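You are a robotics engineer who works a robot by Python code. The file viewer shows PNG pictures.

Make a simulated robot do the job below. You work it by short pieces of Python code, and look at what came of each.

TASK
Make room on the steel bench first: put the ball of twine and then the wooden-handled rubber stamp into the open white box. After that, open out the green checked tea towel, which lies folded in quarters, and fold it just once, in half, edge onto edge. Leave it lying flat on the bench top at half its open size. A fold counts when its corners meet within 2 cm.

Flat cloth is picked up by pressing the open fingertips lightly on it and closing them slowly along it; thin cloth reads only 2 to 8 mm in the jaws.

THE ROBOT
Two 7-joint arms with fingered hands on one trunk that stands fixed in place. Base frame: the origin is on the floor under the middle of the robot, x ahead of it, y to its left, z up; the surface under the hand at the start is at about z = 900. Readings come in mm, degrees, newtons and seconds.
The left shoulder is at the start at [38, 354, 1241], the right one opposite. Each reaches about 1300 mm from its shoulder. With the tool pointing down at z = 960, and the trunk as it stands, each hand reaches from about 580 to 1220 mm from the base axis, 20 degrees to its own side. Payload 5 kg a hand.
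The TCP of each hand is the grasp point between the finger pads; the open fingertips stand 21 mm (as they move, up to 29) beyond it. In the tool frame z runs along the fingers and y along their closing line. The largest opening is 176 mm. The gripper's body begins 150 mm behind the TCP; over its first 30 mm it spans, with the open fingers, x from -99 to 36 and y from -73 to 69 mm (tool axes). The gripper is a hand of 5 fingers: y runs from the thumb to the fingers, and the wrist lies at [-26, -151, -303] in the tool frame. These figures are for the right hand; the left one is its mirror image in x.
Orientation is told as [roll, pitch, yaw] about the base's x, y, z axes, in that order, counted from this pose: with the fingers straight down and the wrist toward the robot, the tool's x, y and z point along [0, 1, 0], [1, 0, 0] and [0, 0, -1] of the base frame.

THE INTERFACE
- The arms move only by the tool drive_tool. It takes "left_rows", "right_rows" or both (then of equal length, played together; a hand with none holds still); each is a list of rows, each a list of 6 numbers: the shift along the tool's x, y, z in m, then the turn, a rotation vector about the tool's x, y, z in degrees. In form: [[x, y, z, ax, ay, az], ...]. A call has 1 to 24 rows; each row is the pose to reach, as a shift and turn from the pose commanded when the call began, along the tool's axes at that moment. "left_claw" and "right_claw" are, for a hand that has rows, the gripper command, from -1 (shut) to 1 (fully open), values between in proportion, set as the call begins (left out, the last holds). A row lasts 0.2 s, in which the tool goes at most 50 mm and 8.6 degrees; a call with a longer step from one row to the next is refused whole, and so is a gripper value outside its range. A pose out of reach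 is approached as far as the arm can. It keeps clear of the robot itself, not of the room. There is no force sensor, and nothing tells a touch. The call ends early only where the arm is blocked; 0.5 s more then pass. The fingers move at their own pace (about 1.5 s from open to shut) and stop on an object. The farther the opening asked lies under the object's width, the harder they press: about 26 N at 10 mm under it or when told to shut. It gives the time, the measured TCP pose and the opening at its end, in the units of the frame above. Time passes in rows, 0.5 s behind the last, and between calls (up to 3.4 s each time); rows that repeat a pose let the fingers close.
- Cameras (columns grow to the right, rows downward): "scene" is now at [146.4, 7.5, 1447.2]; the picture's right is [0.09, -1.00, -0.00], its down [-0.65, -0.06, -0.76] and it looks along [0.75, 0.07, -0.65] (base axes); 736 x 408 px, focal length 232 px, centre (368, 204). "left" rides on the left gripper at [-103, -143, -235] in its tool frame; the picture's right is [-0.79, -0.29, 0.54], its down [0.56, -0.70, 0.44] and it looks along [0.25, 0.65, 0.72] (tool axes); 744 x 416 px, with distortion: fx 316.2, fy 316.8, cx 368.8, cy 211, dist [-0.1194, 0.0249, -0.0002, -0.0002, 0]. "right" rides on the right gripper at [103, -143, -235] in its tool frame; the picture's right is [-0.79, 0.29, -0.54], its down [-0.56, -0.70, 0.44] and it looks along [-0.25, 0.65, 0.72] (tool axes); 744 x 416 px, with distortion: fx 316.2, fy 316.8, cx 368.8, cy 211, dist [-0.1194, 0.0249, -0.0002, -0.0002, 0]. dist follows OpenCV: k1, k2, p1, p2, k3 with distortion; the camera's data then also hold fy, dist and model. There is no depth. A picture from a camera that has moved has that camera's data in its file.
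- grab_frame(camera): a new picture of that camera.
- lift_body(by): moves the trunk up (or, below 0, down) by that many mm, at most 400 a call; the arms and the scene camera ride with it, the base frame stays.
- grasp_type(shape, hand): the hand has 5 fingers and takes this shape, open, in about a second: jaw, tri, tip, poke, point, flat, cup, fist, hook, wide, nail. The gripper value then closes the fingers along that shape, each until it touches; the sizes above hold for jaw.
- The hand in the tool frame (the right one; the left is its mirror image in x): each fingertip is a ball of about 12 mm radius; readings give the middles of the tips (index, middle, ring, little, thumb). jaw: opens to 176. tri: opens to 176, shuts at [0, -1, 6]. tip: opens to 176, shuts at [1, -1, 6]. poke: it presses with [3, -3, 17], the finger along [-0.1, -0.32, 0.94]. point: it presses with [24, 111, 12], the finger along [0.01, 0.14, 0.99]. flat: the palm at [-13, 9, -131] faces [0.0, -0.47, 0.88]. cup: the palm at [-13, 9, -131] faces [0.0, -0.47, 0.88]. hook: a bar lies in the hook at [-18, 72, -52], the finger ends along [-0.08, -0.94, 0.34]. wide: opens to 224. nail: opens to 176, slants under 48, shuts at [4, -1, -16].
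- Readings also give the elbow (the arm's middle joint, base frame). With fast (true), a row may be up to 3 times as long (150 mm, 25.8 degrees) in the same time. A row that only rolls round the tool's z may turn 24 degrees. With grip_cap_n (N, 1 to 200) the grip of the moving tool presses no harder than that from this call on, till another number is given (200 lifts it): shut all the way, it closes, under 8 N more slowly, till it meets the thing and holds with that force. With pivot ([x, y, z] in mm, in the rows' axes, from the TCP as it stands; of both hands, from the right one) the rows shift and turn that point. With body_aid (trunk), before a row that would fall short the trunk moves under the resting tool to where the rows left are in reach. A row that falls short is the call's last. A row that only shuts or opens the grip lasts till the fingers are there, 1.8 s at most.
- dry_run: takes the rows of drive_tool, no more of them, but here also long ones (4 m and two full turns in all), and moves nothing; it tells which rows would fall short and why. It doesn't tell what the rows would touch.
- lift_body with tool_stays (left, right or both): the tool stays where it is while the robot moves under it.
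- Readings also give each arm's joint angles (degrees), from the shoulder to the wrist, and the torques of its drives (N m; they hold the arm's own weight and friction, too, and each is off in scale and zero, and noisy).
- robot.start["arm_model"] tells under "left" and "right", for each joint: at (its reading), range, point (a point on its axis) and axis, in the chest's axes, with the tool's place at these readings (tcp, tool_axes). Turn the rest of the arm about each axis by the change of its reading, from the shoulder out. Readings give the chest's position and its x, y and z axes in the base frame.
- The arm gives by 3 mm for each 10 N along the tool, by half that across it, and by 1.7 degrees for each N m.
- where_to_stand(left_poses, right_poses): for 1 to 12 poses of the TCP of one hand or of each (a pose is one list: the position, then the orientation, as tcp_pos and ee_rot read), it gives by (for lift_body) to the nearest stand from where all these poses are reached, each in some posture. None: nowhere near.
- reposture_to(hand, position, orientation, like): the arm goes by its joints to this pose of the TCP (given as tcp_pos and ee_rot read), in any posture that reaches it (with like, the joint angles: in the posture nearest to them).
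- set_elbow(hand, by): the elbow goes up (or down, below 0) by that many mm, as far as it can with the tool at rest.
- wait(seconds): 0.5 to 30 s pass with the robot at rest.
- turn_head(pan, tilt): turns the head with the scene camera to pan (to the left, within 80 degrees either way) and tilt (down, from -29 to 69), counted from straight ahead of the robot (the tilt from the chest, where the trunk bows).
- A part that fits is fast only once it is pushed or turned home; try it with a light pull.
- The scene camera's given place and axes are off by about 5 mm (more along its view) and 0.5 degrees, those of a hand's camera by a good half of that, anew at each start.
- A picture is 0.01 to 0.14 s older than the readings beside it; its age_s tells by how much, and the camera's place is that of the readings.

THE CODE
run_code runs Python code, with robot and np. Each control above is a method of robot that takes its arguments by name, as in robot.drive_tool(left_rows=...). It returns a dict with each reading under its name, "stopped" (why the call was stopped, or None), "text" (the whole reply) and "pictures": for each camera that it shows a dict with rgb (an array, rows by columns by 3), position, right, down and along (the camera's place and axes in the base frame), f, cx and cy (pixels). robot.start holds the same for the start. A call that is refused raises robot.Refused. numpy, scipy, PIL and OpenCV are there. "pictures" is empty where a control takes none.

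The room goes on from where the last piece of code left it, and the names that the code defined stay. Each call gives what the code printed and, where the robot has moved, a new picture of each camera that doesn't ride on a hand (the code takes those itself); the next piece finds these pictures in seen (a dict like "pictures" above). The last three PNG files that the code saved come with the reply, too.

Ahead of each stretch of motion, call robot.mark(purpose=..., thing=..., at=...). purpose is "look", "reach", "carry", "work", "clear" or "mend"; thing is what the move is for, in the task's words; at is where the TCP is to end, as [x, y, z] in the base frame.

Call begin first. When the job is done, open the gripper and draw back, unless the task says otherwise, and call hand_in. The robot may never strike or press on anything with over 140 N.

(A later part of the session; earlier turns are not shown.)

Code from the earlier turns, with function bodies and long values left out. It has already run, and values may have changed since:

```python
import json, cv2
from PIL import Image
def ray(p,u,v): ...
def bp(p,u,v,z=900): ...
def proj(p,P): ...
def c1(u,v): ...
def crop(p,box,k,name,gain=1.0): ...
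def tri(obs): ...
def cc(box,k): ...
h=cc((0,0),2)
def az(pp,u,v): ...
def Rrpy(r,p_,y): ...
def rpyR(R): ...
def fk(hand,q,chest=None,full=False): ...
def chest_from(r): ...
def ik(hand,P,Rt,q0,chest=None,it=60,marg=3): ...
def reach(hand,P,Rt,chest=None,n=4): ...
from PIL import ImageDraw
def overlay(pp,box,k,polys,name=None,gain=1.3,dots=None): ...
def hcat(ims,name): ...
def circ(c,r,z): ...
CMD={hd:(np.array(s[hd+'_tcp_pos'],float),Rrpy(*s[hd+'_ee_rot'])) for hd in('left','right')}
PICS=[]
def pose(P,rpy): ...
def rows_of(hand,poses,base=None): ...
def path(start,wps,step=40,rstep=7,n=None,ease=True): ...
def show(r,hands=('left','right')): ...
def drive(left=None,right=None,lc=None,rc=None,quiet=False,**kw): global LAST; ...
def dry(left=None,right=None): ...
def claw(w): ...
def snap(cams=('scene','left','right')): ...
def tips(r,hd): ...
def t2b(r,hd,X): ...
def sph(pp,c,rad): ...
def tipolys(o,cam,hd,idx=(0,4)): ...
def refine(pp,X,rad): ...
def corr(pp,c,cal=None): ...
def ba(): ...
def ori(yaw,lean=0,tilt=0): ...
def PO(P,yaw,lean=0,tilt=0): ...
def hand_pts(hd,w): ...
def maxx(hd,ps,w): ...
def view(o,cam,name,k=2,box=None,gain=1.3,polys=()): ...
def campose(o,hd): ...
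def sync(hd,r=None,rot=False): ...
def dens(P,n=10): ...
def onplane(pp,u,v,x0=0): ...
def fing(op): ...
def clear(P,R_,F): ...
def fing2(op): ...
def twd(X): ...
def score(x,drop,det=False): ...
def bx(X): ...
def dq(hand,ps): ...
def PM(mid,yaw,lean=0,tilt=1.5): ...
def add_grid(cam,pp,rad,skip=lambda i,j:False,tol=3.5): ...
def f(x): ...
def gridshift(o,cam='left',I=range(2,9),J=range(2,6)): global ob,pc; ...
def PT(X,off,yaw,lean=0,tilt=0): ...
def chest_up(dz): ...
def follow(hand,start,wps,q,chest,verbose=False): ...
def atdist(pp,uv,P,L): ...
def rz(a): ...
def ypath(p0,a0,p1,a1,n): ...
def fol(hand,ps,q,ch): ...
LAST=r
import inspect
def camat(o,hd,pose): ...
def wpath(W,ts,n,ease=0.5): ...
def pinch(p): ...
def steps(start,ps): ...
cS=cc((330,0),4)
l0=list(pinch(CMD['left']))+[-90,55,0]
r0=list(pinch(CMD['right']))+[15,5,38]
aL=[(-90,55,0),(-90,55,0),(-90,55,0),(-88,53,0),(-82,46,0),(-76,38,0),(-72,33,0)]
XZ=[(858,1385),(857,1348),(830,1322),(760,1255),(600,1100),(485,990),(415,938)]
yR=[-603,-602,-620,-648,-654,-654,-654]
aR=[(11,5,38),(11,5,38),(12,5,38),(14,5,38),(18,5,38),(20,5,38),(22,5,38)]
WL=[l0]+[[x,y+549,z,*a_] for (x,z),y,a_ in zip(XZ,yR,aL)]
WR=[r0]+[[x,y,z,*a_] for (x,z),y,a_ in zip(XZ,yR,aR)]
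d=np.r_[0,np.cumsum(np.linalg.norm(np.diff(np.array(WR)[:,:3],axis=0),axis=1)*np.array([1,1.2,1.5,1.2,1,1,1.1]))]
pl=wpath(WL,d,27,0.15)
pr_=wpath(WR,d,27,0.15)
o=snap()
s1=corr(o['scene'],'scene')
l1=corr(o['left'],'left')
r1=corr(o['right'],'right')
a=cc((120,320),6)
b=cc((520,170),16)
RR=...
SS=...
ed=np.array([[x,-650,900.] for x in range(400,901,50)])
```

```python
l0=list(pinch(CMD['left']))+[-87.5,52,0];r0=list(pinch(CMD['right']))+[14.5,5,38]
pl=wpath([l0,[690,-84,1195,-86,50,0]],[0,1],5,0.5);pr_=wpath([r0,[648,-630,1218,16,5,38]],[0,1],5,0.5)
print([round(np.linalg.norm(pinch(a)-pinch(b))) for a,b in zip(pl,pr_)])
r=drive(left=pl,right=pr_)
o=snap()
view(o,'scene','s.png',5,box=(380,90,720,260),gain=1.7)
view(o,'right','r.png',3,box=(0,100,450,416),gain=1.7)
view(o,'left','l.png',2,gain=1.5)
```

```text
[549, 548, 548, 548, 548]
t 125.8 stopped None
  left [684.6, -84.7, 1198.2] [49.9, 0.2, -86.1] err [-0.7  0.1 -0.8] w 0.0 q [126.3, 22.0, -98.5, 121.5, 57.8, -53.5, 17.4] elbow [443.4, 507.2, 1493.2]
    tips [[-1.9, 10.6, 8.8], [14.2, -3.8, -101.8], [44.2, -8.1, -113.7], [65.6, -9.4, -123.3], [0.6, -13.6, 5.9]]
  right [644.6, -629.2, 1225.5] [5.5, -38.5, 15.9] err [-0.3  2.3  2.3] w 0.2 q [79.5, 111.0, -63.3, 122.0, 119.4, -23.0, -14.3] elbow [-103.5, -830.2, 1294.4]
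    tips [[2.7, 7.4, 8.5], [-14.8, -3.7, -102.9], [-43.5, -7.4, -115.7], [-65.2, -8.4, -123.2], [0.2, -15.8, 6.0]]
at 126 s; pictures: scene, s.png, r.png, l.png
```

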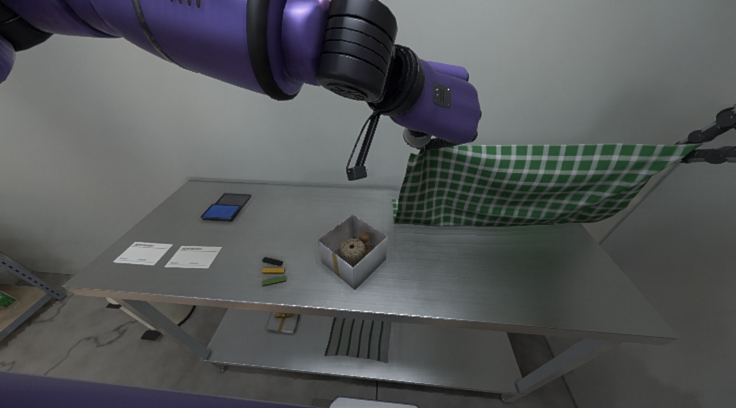

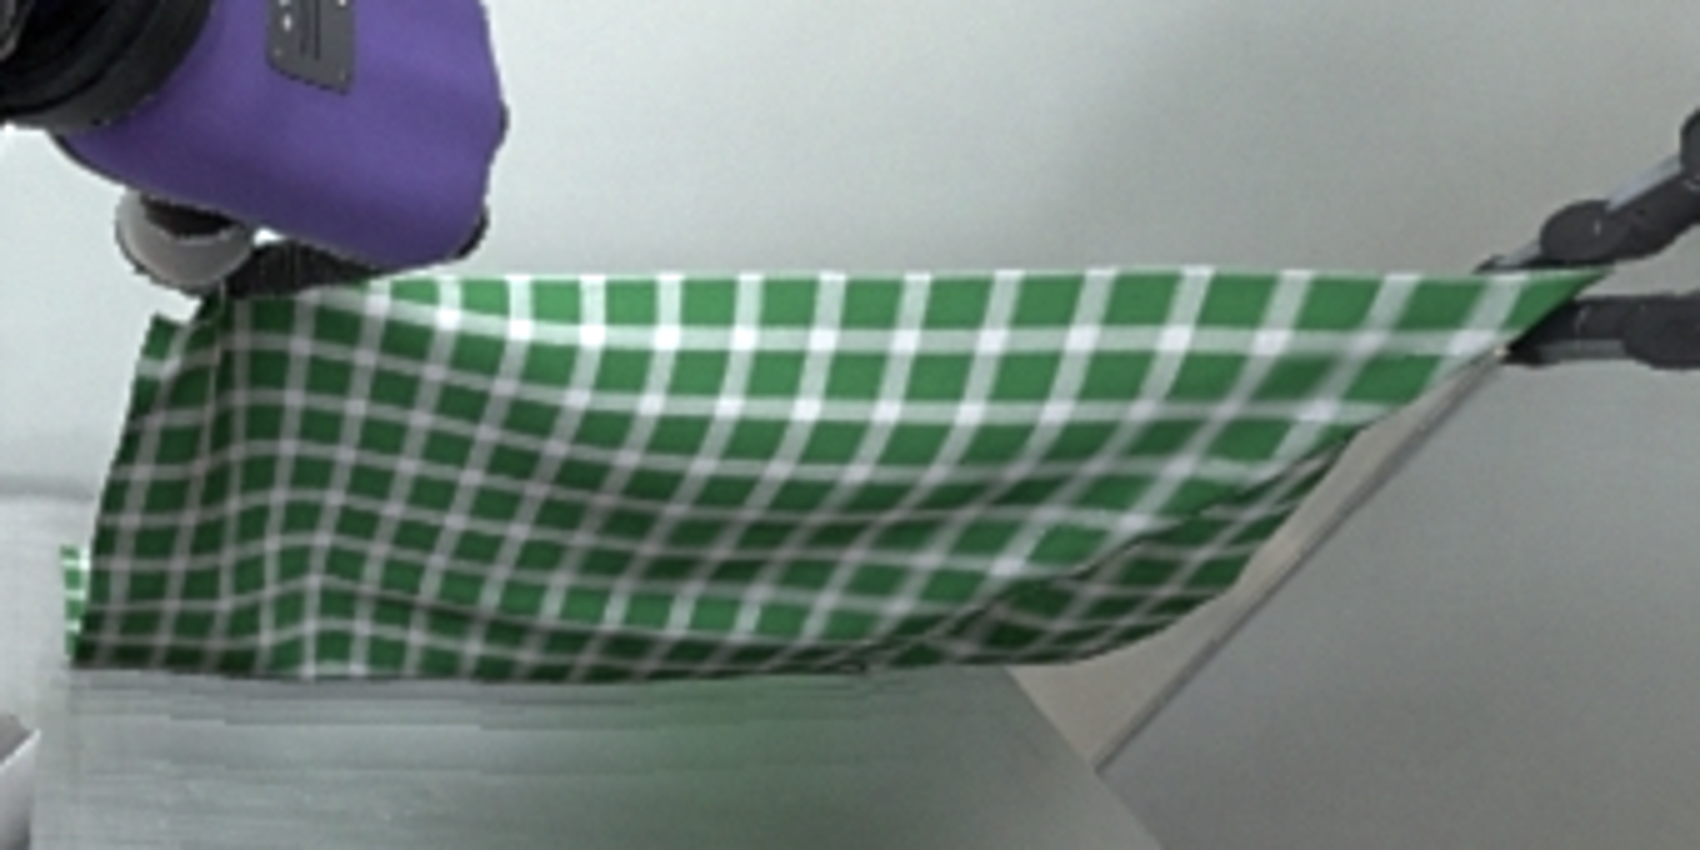

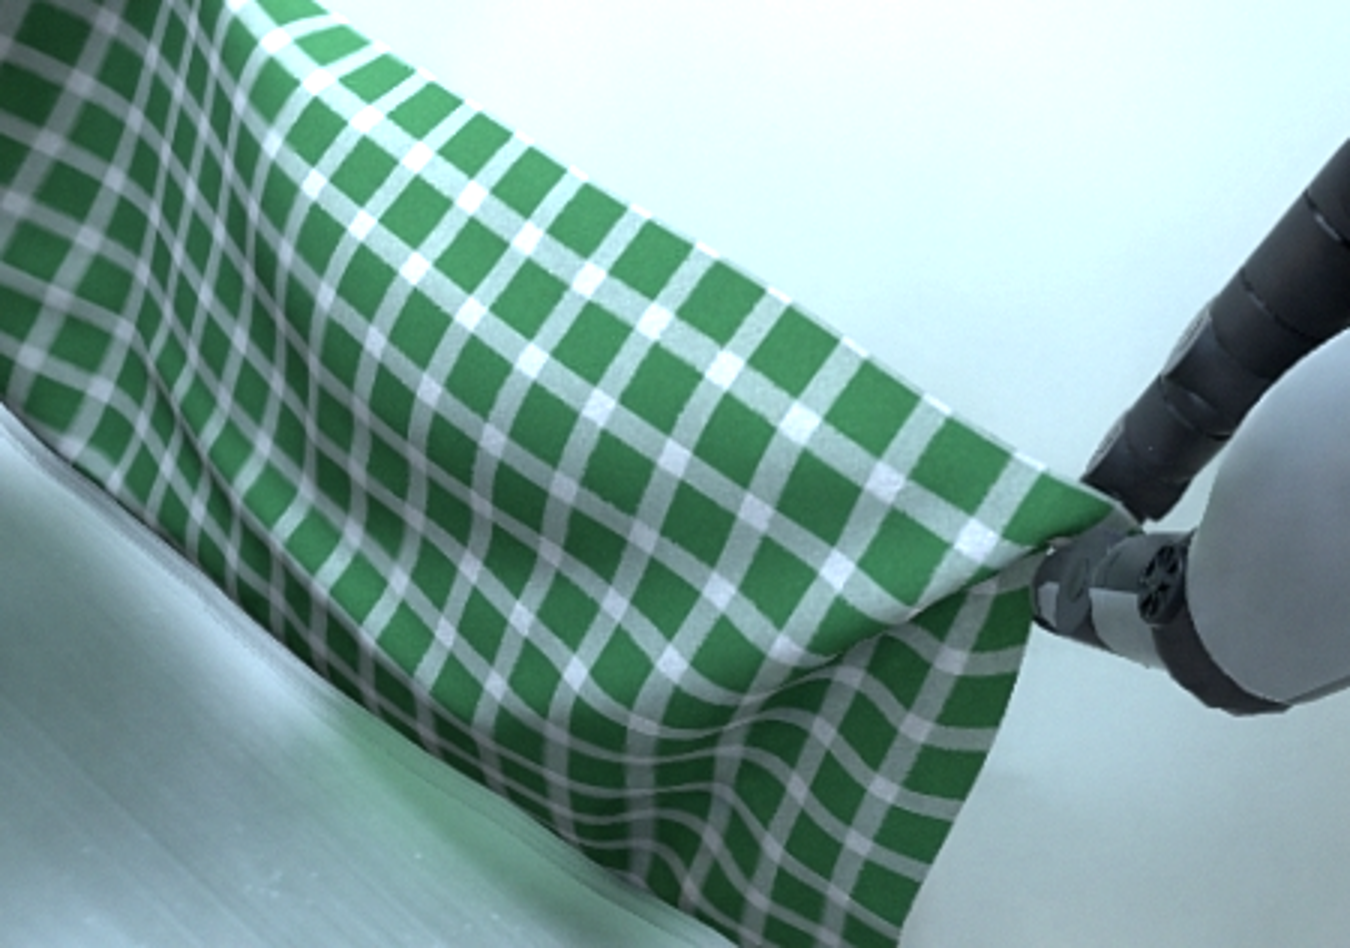

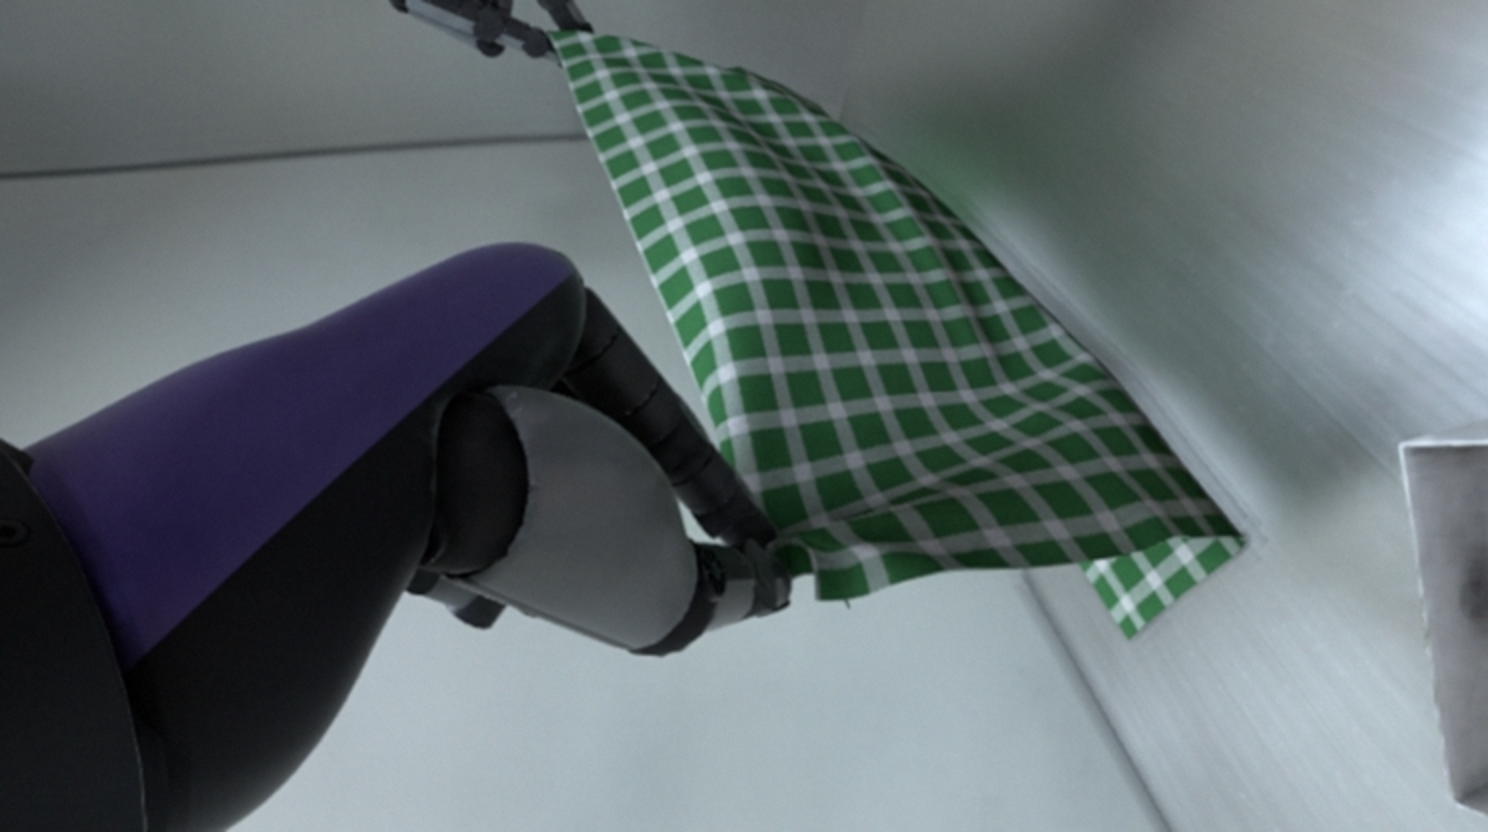

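```python
s1=corr(o['scene'],'scene');l1=corr(o['left'],'left');b=cc((380,90),5)
print('Q3',bp(s1,*b(60,546),902),bp(l1,*h(1131,638),902),'left edge',bp(s1,*b(72,668),905),bp(l1,*h(1245,542),905))
l0=list(pinch(CMD['left']))+[-86,50,0];r0=list(pinch(CMD['right']))+[16,5,38]
WL=[l0,[585,-86,1100,-80,44,0],[470,-86,992,-73,35,0],[388,-86,930,-68,28,0]]
WR=[r0,[565,-634,1120,19,5,38],[465,-635,998,23,5,38],[385,-635,928,26,5,38]]
pl=wpath(WL,[0,1,2.1,2.9],16,0.3);pr_=wpath(WR,[0,1,2.1,2.9],16,0.3)
print(steps(CMD['left'],pl),steps(CMD['right'],pr_))
print([round(np.linalg.norm(pinch(a)-pinch(b))) for a,b in zip(pl,pr_)])
print(robot.dry_run(left_rows=rows_of('left',pl),right_rows=rows_of('right',pr_))['text'][:900])
# left hand against the box
for P,R_ in pl[6::2]:
    X=P+np.vstack([hand_pts('left',0),[[-103,-143,-235],[0,-90,-130]]])@R_.T
    m=X[:,1]>-20
    print(P.round(),X[m].round().tolist())
```

```text
Q3 [827.6 -19.1 902. ] [823.1 -19.8 902. ] left edge [694.8 -28.  905. ] [695.4 -26.1 905. ]
(np.float64(30.2), np.float64(2.2)) (np.float64(30.6), np.float64(0.8))
[548, 548, 548, 549, 549, 549, 549, 549, 549, 549, 549, 549, 549, 549, 549, 549]
left hand would fall short: row 15, 16 (row 15: the arm would meet the robot's body; short by 20.0 mm and 2.0 degrees; another posture of the arm reaches the last pose; with body_aid the robot looks for a place from which the rows are in reach)
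left fingertips at the last pose, as now bent (base frame): [[390.0, -96.0, 927.0], [351.0, -96.0, 1032.0], [368.0, -85.0, 1057.0], [380.0, -77.0, 1074.0], [383.0, -73.0, 931.0]]
right fingertips at the last pose, as now bent (base frame): [[393.0, -626.0, 932.0], [336.0, -685.0, 1010.0], [341.0, -715.0, 1015.0], [346.0, -737.0, 1019.0], [376.0, -637.0, 918.0]]
[ 556.  -87. 1081.] [[272.0, 18.0, 1185.0], [298.0, 6.0, 1185.0], [452.0, -17.0, 1177.0]]
[ 512.  -87. 1038.] [[231.0, 6.0, 1158.0], [257.0, -5.0, 1157.0]]
[ 470.  -88. 1000.] [[192.0, -4.0, 1135.0], [219.0, -14.0, 1132.0]]
[432. -88. 969.] [[158.0, -13.0, 1117.0]]
[399. -88. 945.] [[378.0, -18.0, 1143.0]]
at 126 s; pictures: scene
```

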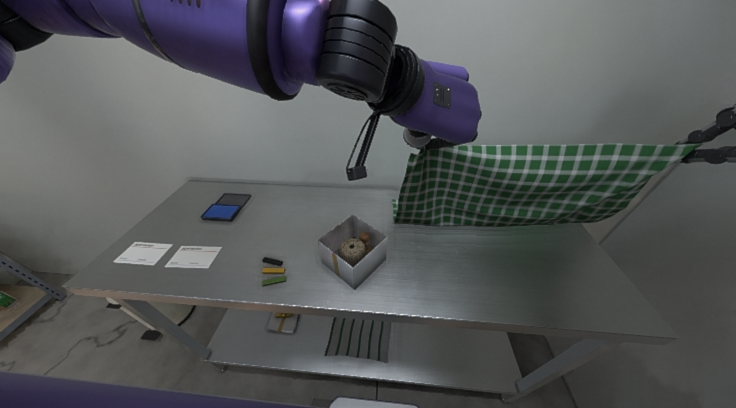

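```python
for aE,aM in [((-88,18,8),(-86,28,4)),((-90,25,15),(-88,33,8)),((-80,12,0),(-82,25,0)),((-100,25,10),(-94,33,5))]:
    WL=[l0,[585,-87,1100,-86,41,0],[470,-89,992,*aM],[386,-90,930,*aE]]
    pl=wpath(WL,[0,1,2.1,2.9],16,0.3)
    print(aE,dq('left',pl),(pl[-1][0]+pl[-1][1]@np.array([26,-151,-303])).round(),'cam',(pl[-1][0]+pl[-1][1]@np.array([-103,-143,-235])).round())
```

```text
(-88, 18, 8) every row is in reach [ 309.   98. 1208.] cam [ 208.   72. 1106.]
(-90, 25, 15) left hand would fall short: row 13, 14, 15, 16 (row 13: joint 4 at its end (1 is at the shoulder); short by 22.0 mm and 2.0 degrees; the last pose is in reach with the trunk moved by 100.0 mm; with body_aid the robot looks for a place from which the rows are i [ 279.  131. 1172.] cam [ 191.   93. 1062.]
(-80, 12, 0) every row is in reach [ 322.   51. 1238.] cam [ 213.   24. 1145.]
(-100, 25, 10) left hand would fall short: row 15, 16 (row 15: joint 4 at its end (1 is at the shoulder); short by 10.0 mm and 1.0 degrees; the last pose is in reach with the trunk moved by 50.0 mm; with body_aid the robot looks for a place from which the rows are in reach) [ 315.  124. 1191.] cam [ 223.  112. 1078.]
at 126 s; pictures: scene
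```

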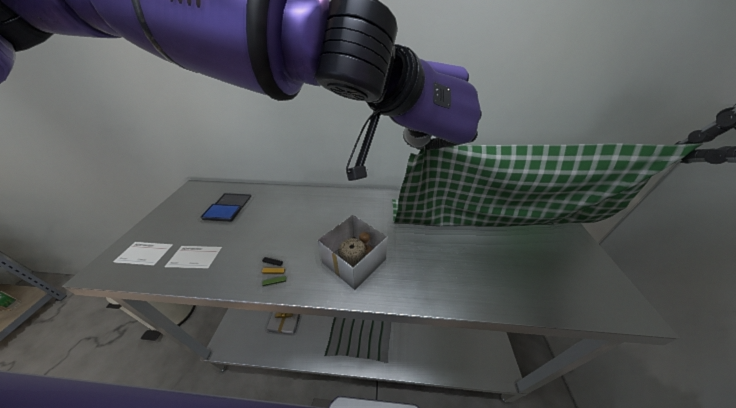

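```python
WL=[l0,[585,-87,1100,-86,41,0],[470,-89,992,-86,28,4],[386,-90,930,-88,18,8]]
WR=[r0,[565,-635,1120,19,5,38],[465,-638,998,23,5,38],[385,-639,928,26,5,38]]
pl=wpath(WL,[0,1,2.1,2.9],16,0.3);pr_=wpath(WR,[0,1,2.1,2.9],16,0.3)
print(robot.dry_run(left_rows=rows_of('left',pl),right_rows=rows_of('right',pr_))['text'][:60])
robot.mark(purpose='work',thing='tea towel, lay it open on the bench',at=[float(x) for x in pr_[-1][0].round()])
r=drive(left=pl,right=pr_)
o=snap()
view(o,'scene','s.png',4,box=(330,150,736,408),gain=1.4)
view(o,'right','r.png',2,gain=1.4)
view(o,'left','l.png',2,gain=1.4)
```

```text
every row is in reach
left fingertips at the last pose, as n
t 130.8 stopped None
  left [383.7, -87.0, 936.4] [17.8, -7.8, -88.0] err [-0.4  2.7  0.5] w 0.0 q [102.5, 20.5, -101.4, 144.9, 40.7, -57.2, 49.5] elbow [514.5, 491.7, 1306.6]
    tips [[-1.9, 10.6, 8.8], [14.2, -3.8, -101.8], [44.2, -8.1, -113.7], [65.6, -9.4, -123.3], [0.6, -13.6, 5.9]]
  right [385.2, -638.4, 932.7] [5.0, -38.2, 26.4] err [ 3.   2.6 -0.5] w 0.2 q [112.2, 143.2, -114.9, 126.2, 142.5, -44.7, -75.1] elbow [-318.4, -682.3, 1109.1]
    tips [[2.7, 7.4, 8.5], [-14.8, -3.7, -102.9], [-43.5, -7.4, -115.7], [-65.2, -8.4, -123.2], [0.1, -14.2, 6.5]]
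at 131 s; pictures: scene, s.png, r.png, l.png
```

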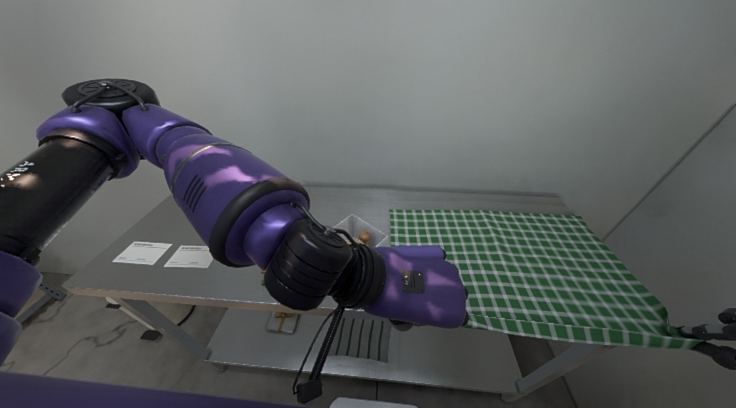

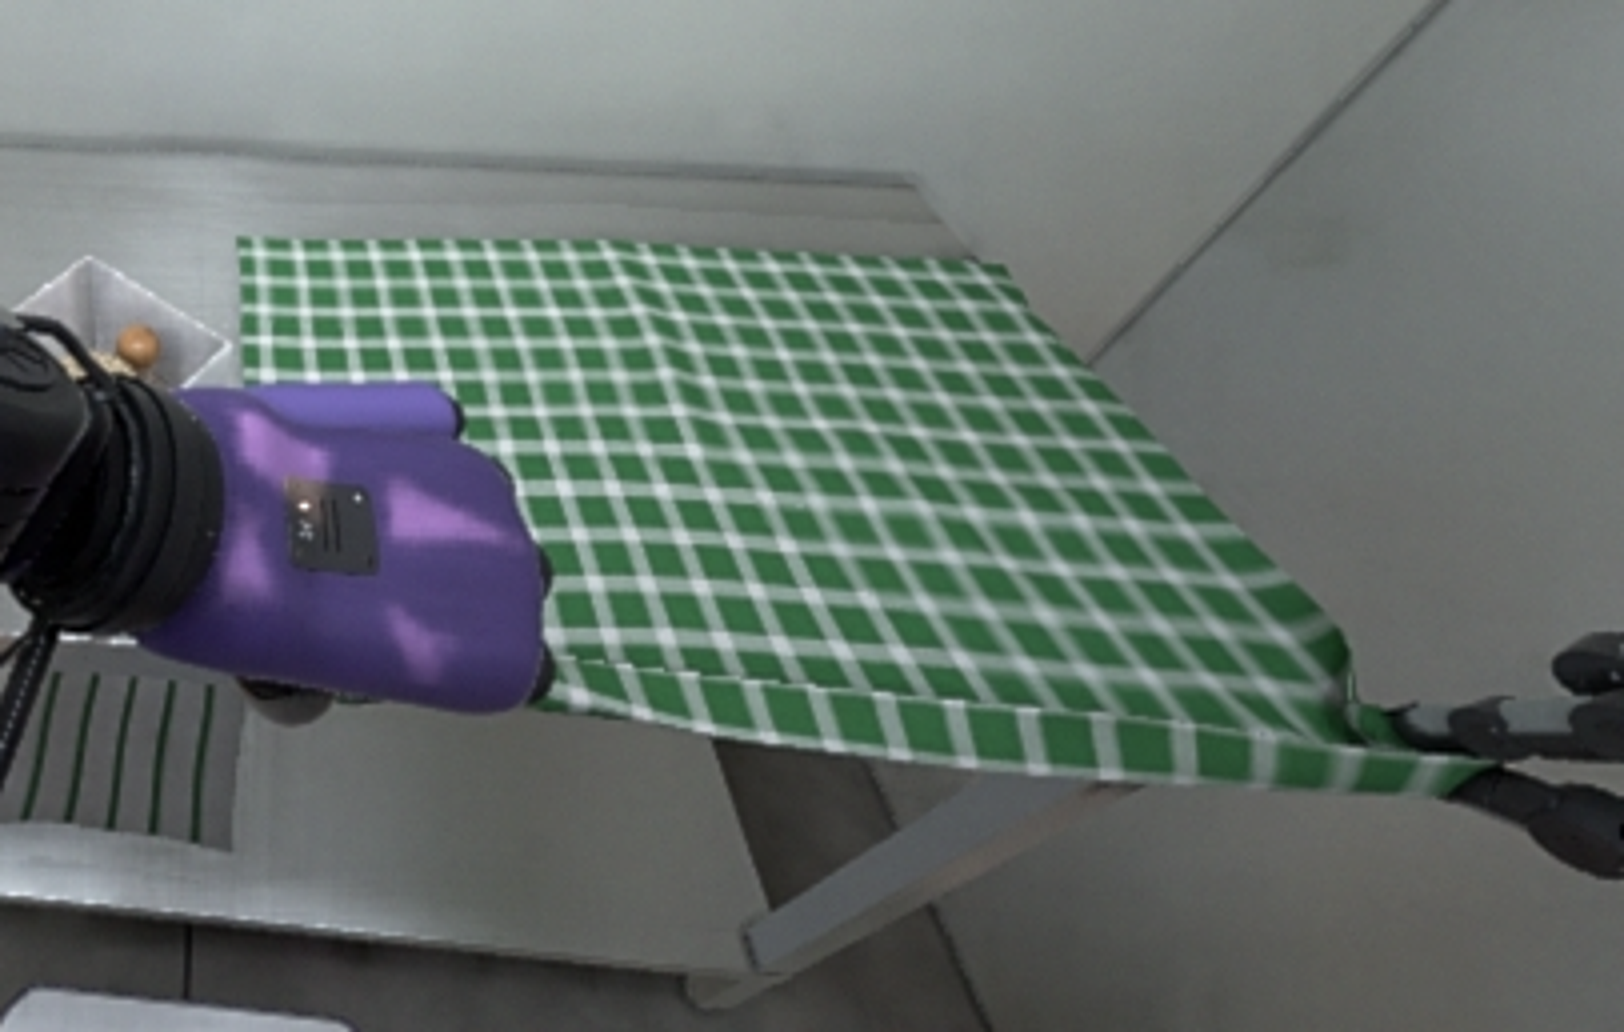

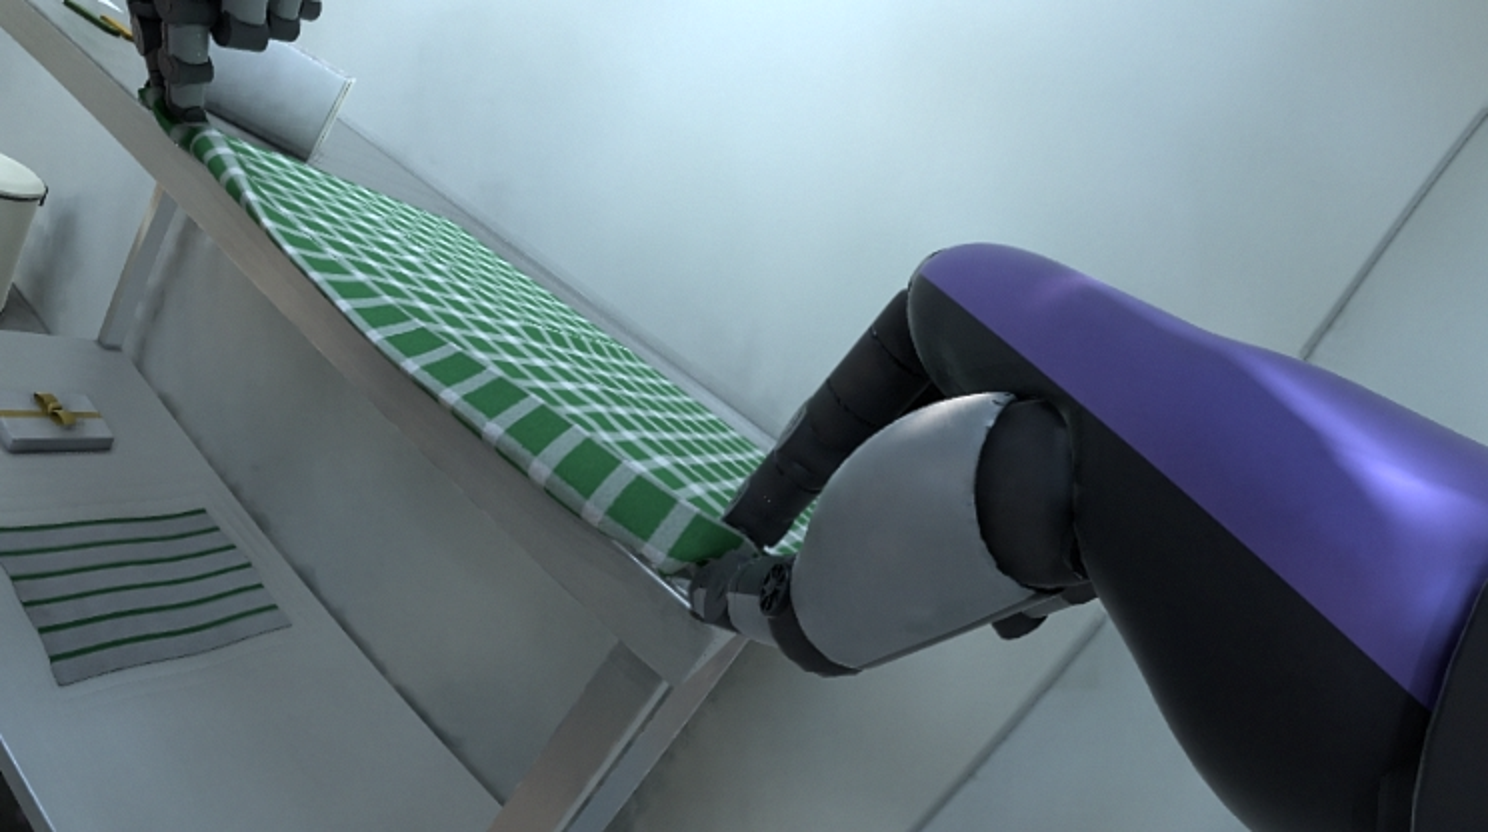

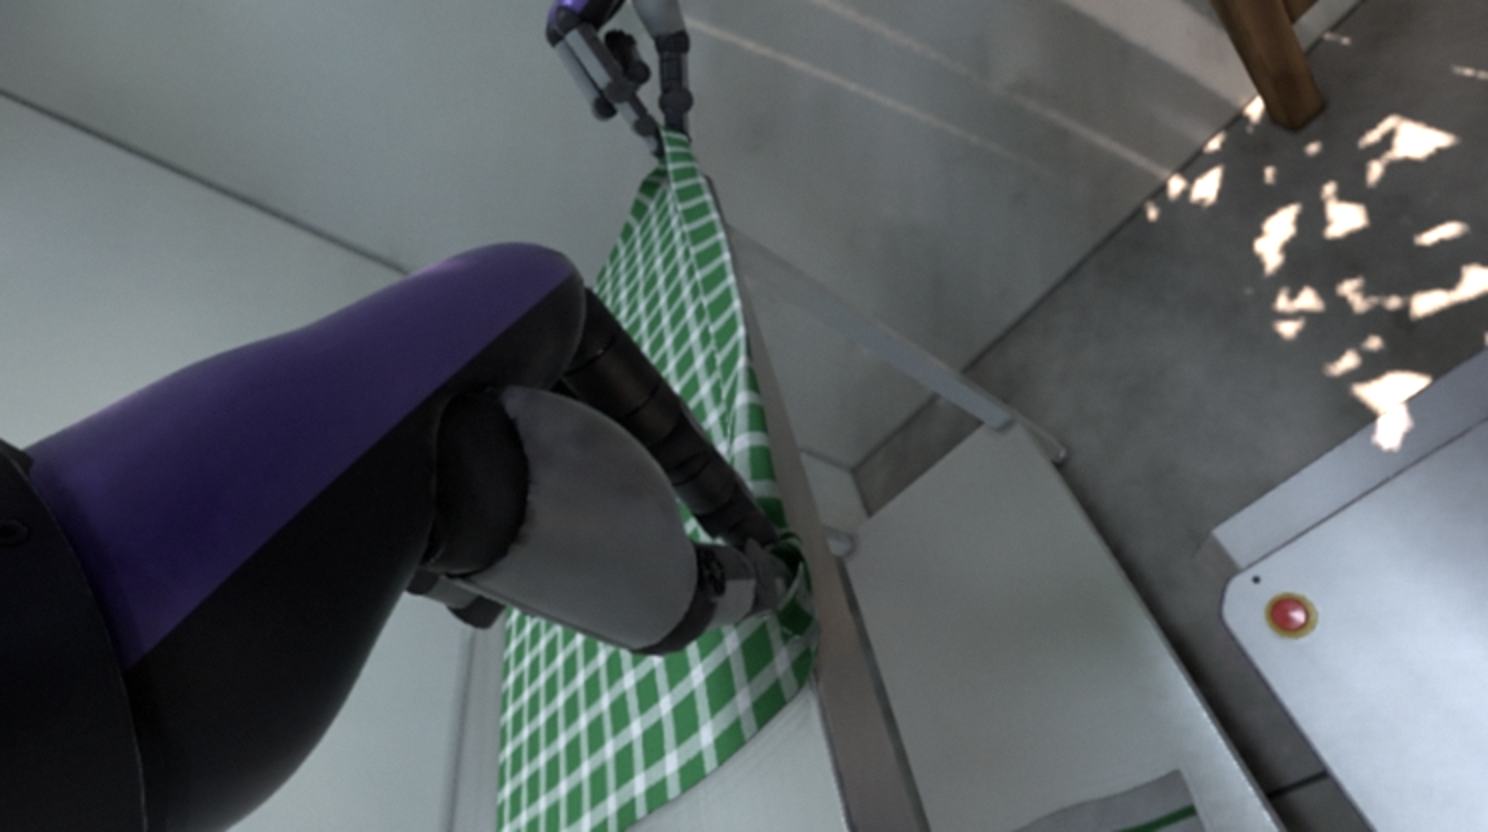

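```python
PO1=o
def top(o,cam,name,z=902,xr=(330,920),yr=(-740,160),k=2,gain=1.4,polys=(),grid=True):
    pp=corr(o[cam],cam)
    H=int((xr[1]-xr[0])*k);W=int((yr[1]-yr[0])*k)
    xx=xr[1]-np.arange(H)/k;yy=yr[1]-np.arange(W)/k
    X=np.stack([np.repeat(xx[:,None],W,1),np.repeat(yy[None],H,0),np.full((H,W),z)],-1).reshape(-1,3)
    uv=proj(pp,X).reshape(H,W,2).astype(np.float32)
    dep=((X-pp['position'])@pp['along']).reshape(H,W);nn=np.linalg.norm(X-pp['position'],axis=1).reshape(H,W)
    uv[dep<0.35*nn]=-10
    a=cv2.remap(np.clip(pp['rgb']*gain,0,255).astype(np.uint8),uv[...,0],uv[...,1],cv2.INTER_CUBIC)
    im=Image.fromarray(a);d=ImageDraw.Draw(im)
    f=lambda x,y:((yr[1]-y)*k,(xr[1]-x)*k)
    if grid:
        g=50 if k<4 else 20
        for x in range(int(np.ceil(xr[0]/g))*g,int(xr[1]),g):
            d.line([f(x,yr[1]),f(x,yr[1]-12/k)],fill='red');d.text((14,f(x,0)[1]-5),str(x),fill='red')
            for y in range(int(np.ceil(yr[0]/g))*g,int(yr[1]),g):
                u,v=f(x,y);d.line([(u-2,v),(u+2,v)],fill='red');d.line([(u,v-2),(u,v+2)],fill='red')
        for y in range(int(np.ceil(yr[0]/g))*g,int(yr[1]),g): d.text((f(0,y)[0]-10,2),str(y),fill='red')
    for P,col in polys:
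        P=np.atleast_2d(P)
        if len(P)==1: u,v=f(*P[0][:2]);d.ellipse([u-4,v-4,u+4,v+4],outline=col)
        else: d.line([f(*p[:2]) for p in P],fill=col)
    if name: im.save(name)
    return im
import cv2
top(o,'scene','t.png')
s1=corr(o['scene'],'scene');b=cc((330,150),4)
print(bp(s1,*b(237,237),902),bp(s1,*b(1003,264),902),bp(s1,*b(244,382),902))
view(o,'left','l.png',6,box=(280,220,460,416),gain=1.8)
view(o,'scene','s.png',10,box=(620,285,736,375),gain=1.8)
```

```text
[766.3  -9.8 902. ] [ 783.9 -667.3  902. ] [600.5 -17.9 902. ]
at 131 s; pictures: t.png, l.png, s.png
```

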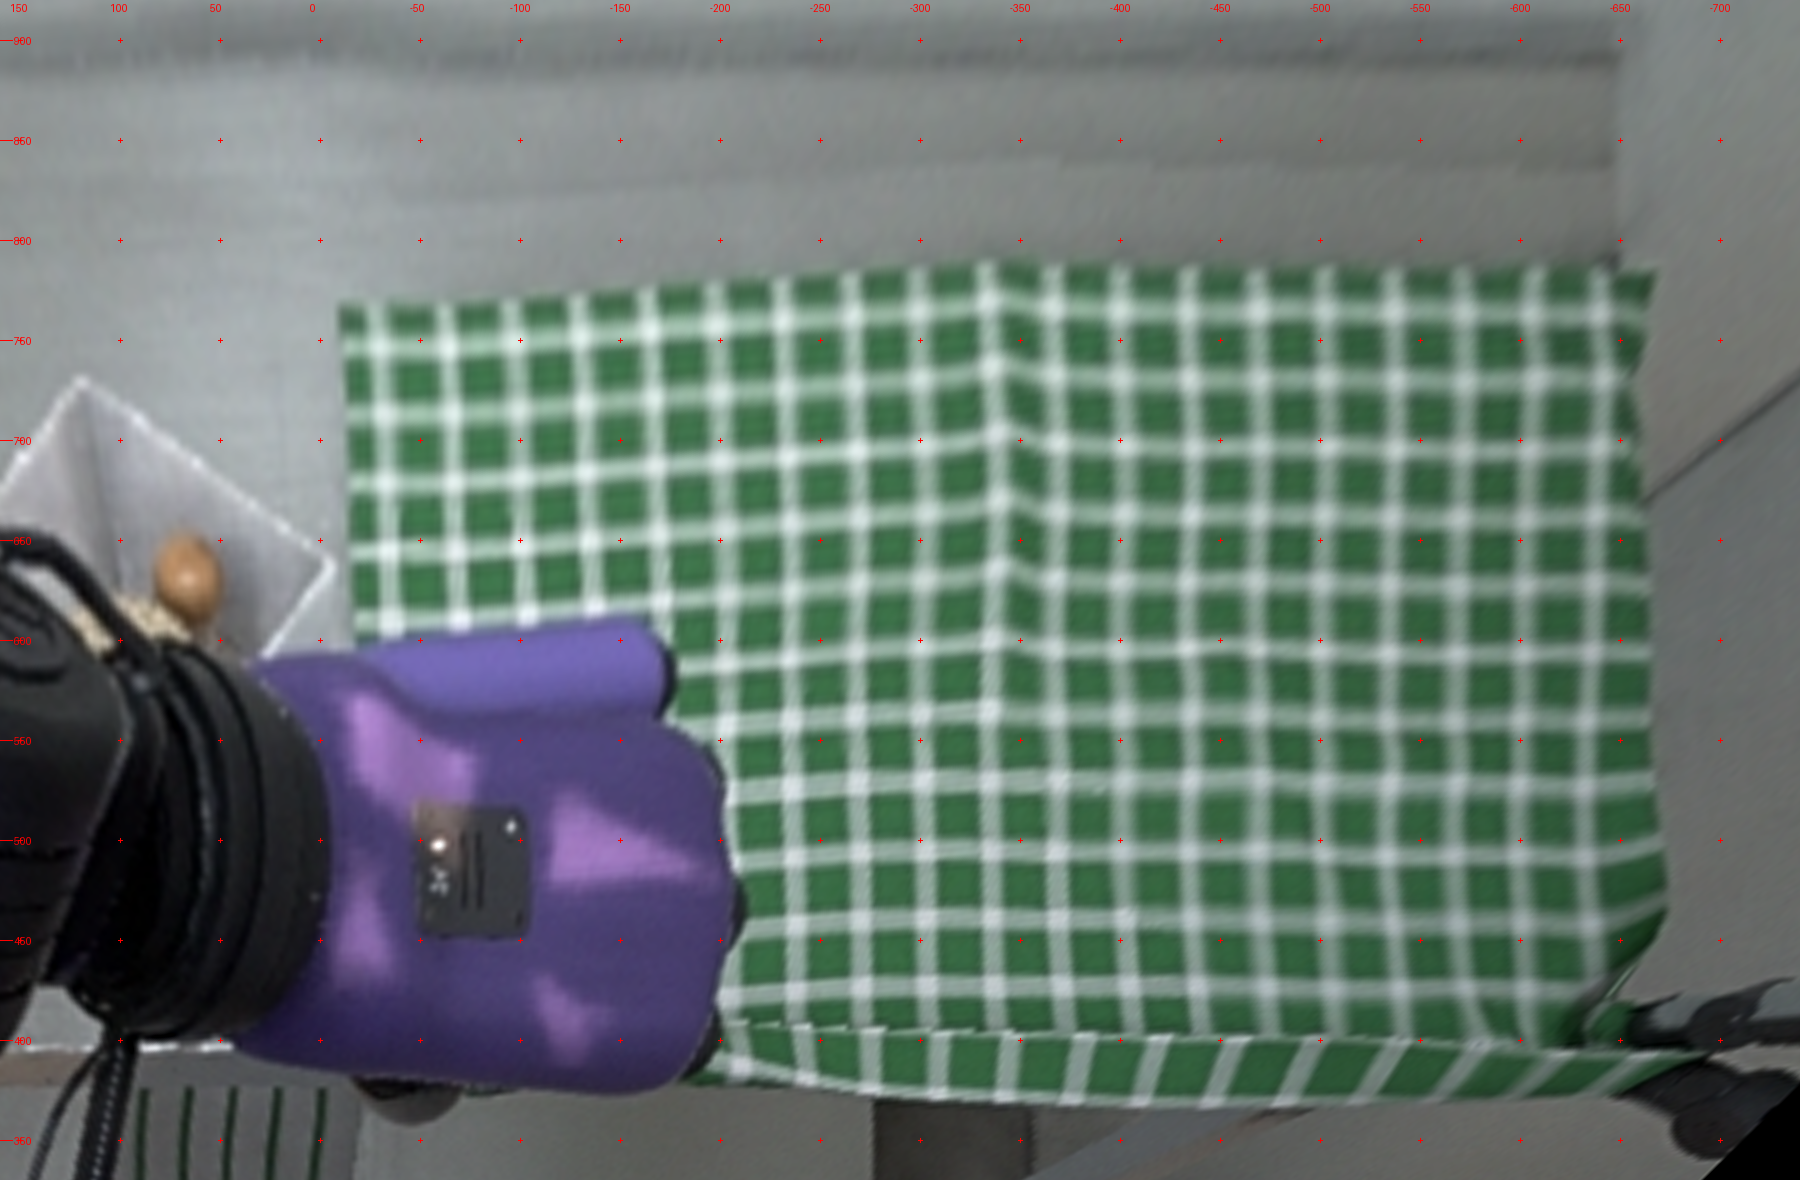

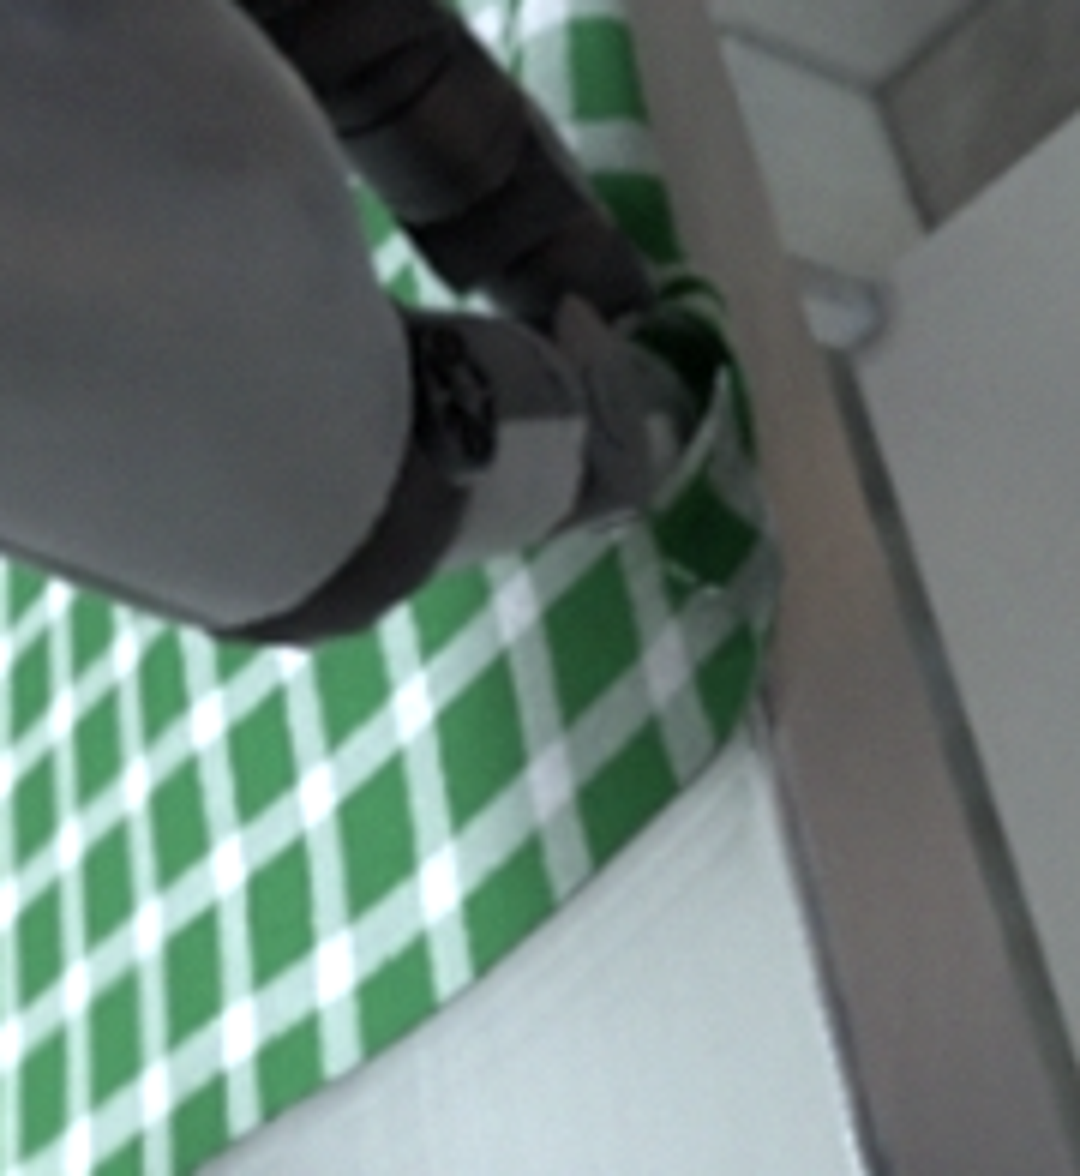

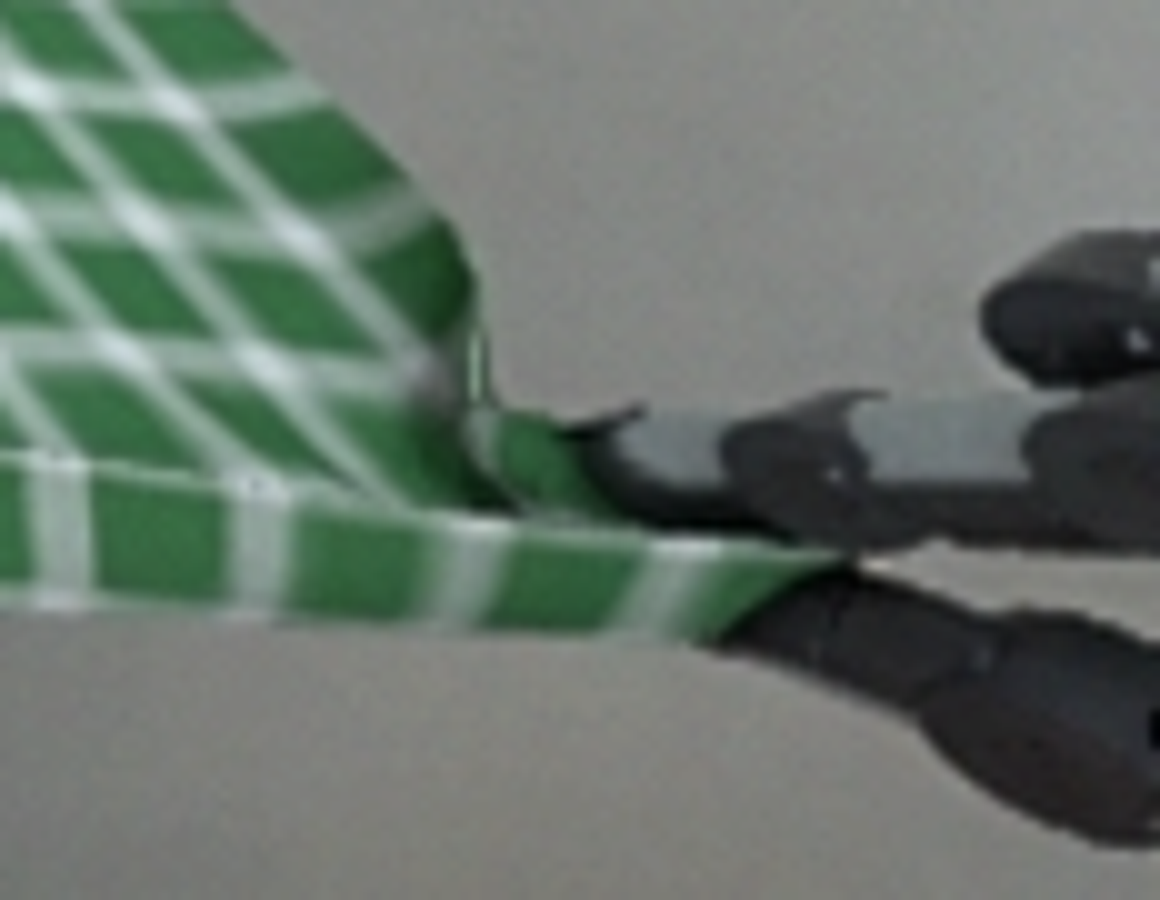

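```python
l1=corr(o['left'],'left')
print('leg',bp(l1,*h(1295,120),0),'wall line',bp(l1,*h(1150,205),0),bp(l1,*h(965,372),0))
# older pictures that show the room to the right rear
ims=[view(PICS[i],'left',None,1,gain=1.5) for i in (33,38)]
hcat(ims,'a.png')
print([k for k in LAST])
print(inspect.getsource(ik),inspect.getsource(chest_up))
```

```text
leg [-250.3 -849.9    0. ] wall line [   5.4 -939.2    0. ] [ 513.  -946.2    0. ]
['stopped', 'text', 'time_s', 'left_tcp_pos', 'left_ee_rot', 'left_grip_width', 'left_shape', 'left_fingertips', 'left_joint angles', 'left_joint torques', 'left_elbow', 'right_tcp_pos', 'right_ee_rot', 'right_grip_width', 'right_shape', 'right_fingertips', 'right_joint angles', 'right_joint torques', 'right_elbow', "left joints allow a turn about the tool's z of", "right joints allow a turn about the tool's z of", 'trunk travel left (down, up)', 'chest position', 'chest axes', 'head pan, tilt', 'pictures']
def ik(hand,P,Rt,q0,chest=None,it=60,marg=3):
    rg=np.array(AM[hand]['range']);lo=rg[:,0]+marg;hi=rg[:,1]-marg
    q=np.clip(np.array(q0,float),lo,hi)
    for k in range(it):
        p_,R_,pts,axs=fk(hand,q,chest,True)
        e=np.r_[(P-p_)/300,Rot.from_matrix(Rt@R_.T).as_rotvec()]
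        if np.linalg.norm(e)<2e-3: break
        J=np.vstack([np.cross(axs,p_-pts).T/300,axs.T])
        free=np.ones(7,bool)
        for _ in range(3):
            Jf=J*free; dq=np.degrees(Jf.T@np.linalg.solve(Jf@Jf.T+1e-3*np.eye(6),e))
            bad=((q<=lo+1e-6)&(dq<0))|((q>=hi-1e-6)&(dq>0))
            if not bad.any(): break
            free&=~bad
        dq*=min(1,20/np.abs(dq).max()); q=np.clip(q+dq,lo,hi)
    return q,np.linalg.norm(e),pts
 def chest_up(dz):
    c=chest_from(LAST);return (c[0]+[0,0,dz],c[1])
at 131 s; pictures: a.png
```

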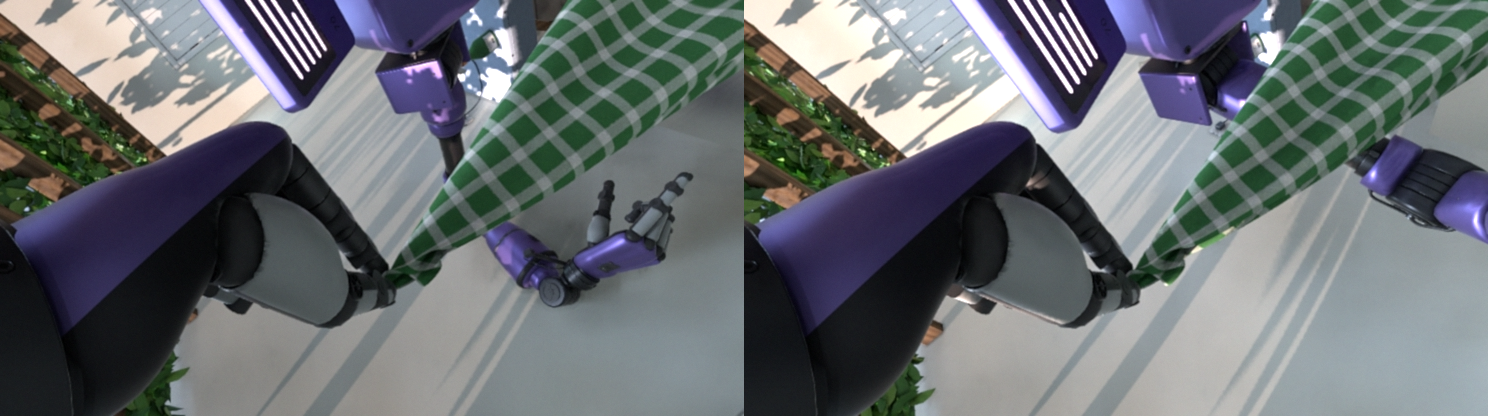

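```python
lA=corr(PICS[35]['left'],'left');lB=corr(PICS[37]['left'],'left')
hcat([view(PICS[35],'left',None,7,box=(440,0,570,120),gain=1.3),view(PICS[37],'left',None,7,box=(440,0,570,120),gain=1.3)],'a.png')
print(lA['position'],lB['position'])
print(tri([(lA,*h(985,85)),(lB,*h(1022,90))]))
for z in (750,850,950): print(z,bp(lA,*h(985,85),z),bp(lA,*h(1000,200),z),bp(lA,*h(1068,130),z),bp(lA,*h(1065,5),z))
print(LAST['right_elbow'],LAST['chest position'])
view(PICS[38],'right','b.png',6,box=(180,0,340,240),gain=1.0)
```

```text
[ 746.    37.8 1645.5] [ 641.1   37.8 1646.6]
(array([-337.3, -643.4,  698.4]), [1.8, 1.8])
750 [-279.4 -608.5  750. ] [-310.5 -909.   750. ] [ -81.7 -675.4  750. ] [ -52.4 -435.9  750. ]
850 [-164.9 -536.3  850. ] [-192.5 -803.2  850. ] [  10.7 -595.8  850. ] [  36.8 -383.   850. ]
950 [ -50.4 -464.2  950. ] [ -74.6 -697.5  950. ] [ 103.1 -516.2  950. ] [ 125.9 -330.1  950. ]
[-318.4, -682.3, 1109.1] [34.9, -0.2, 1241.4]
at 131 s; pictures: a.png, b.png
```

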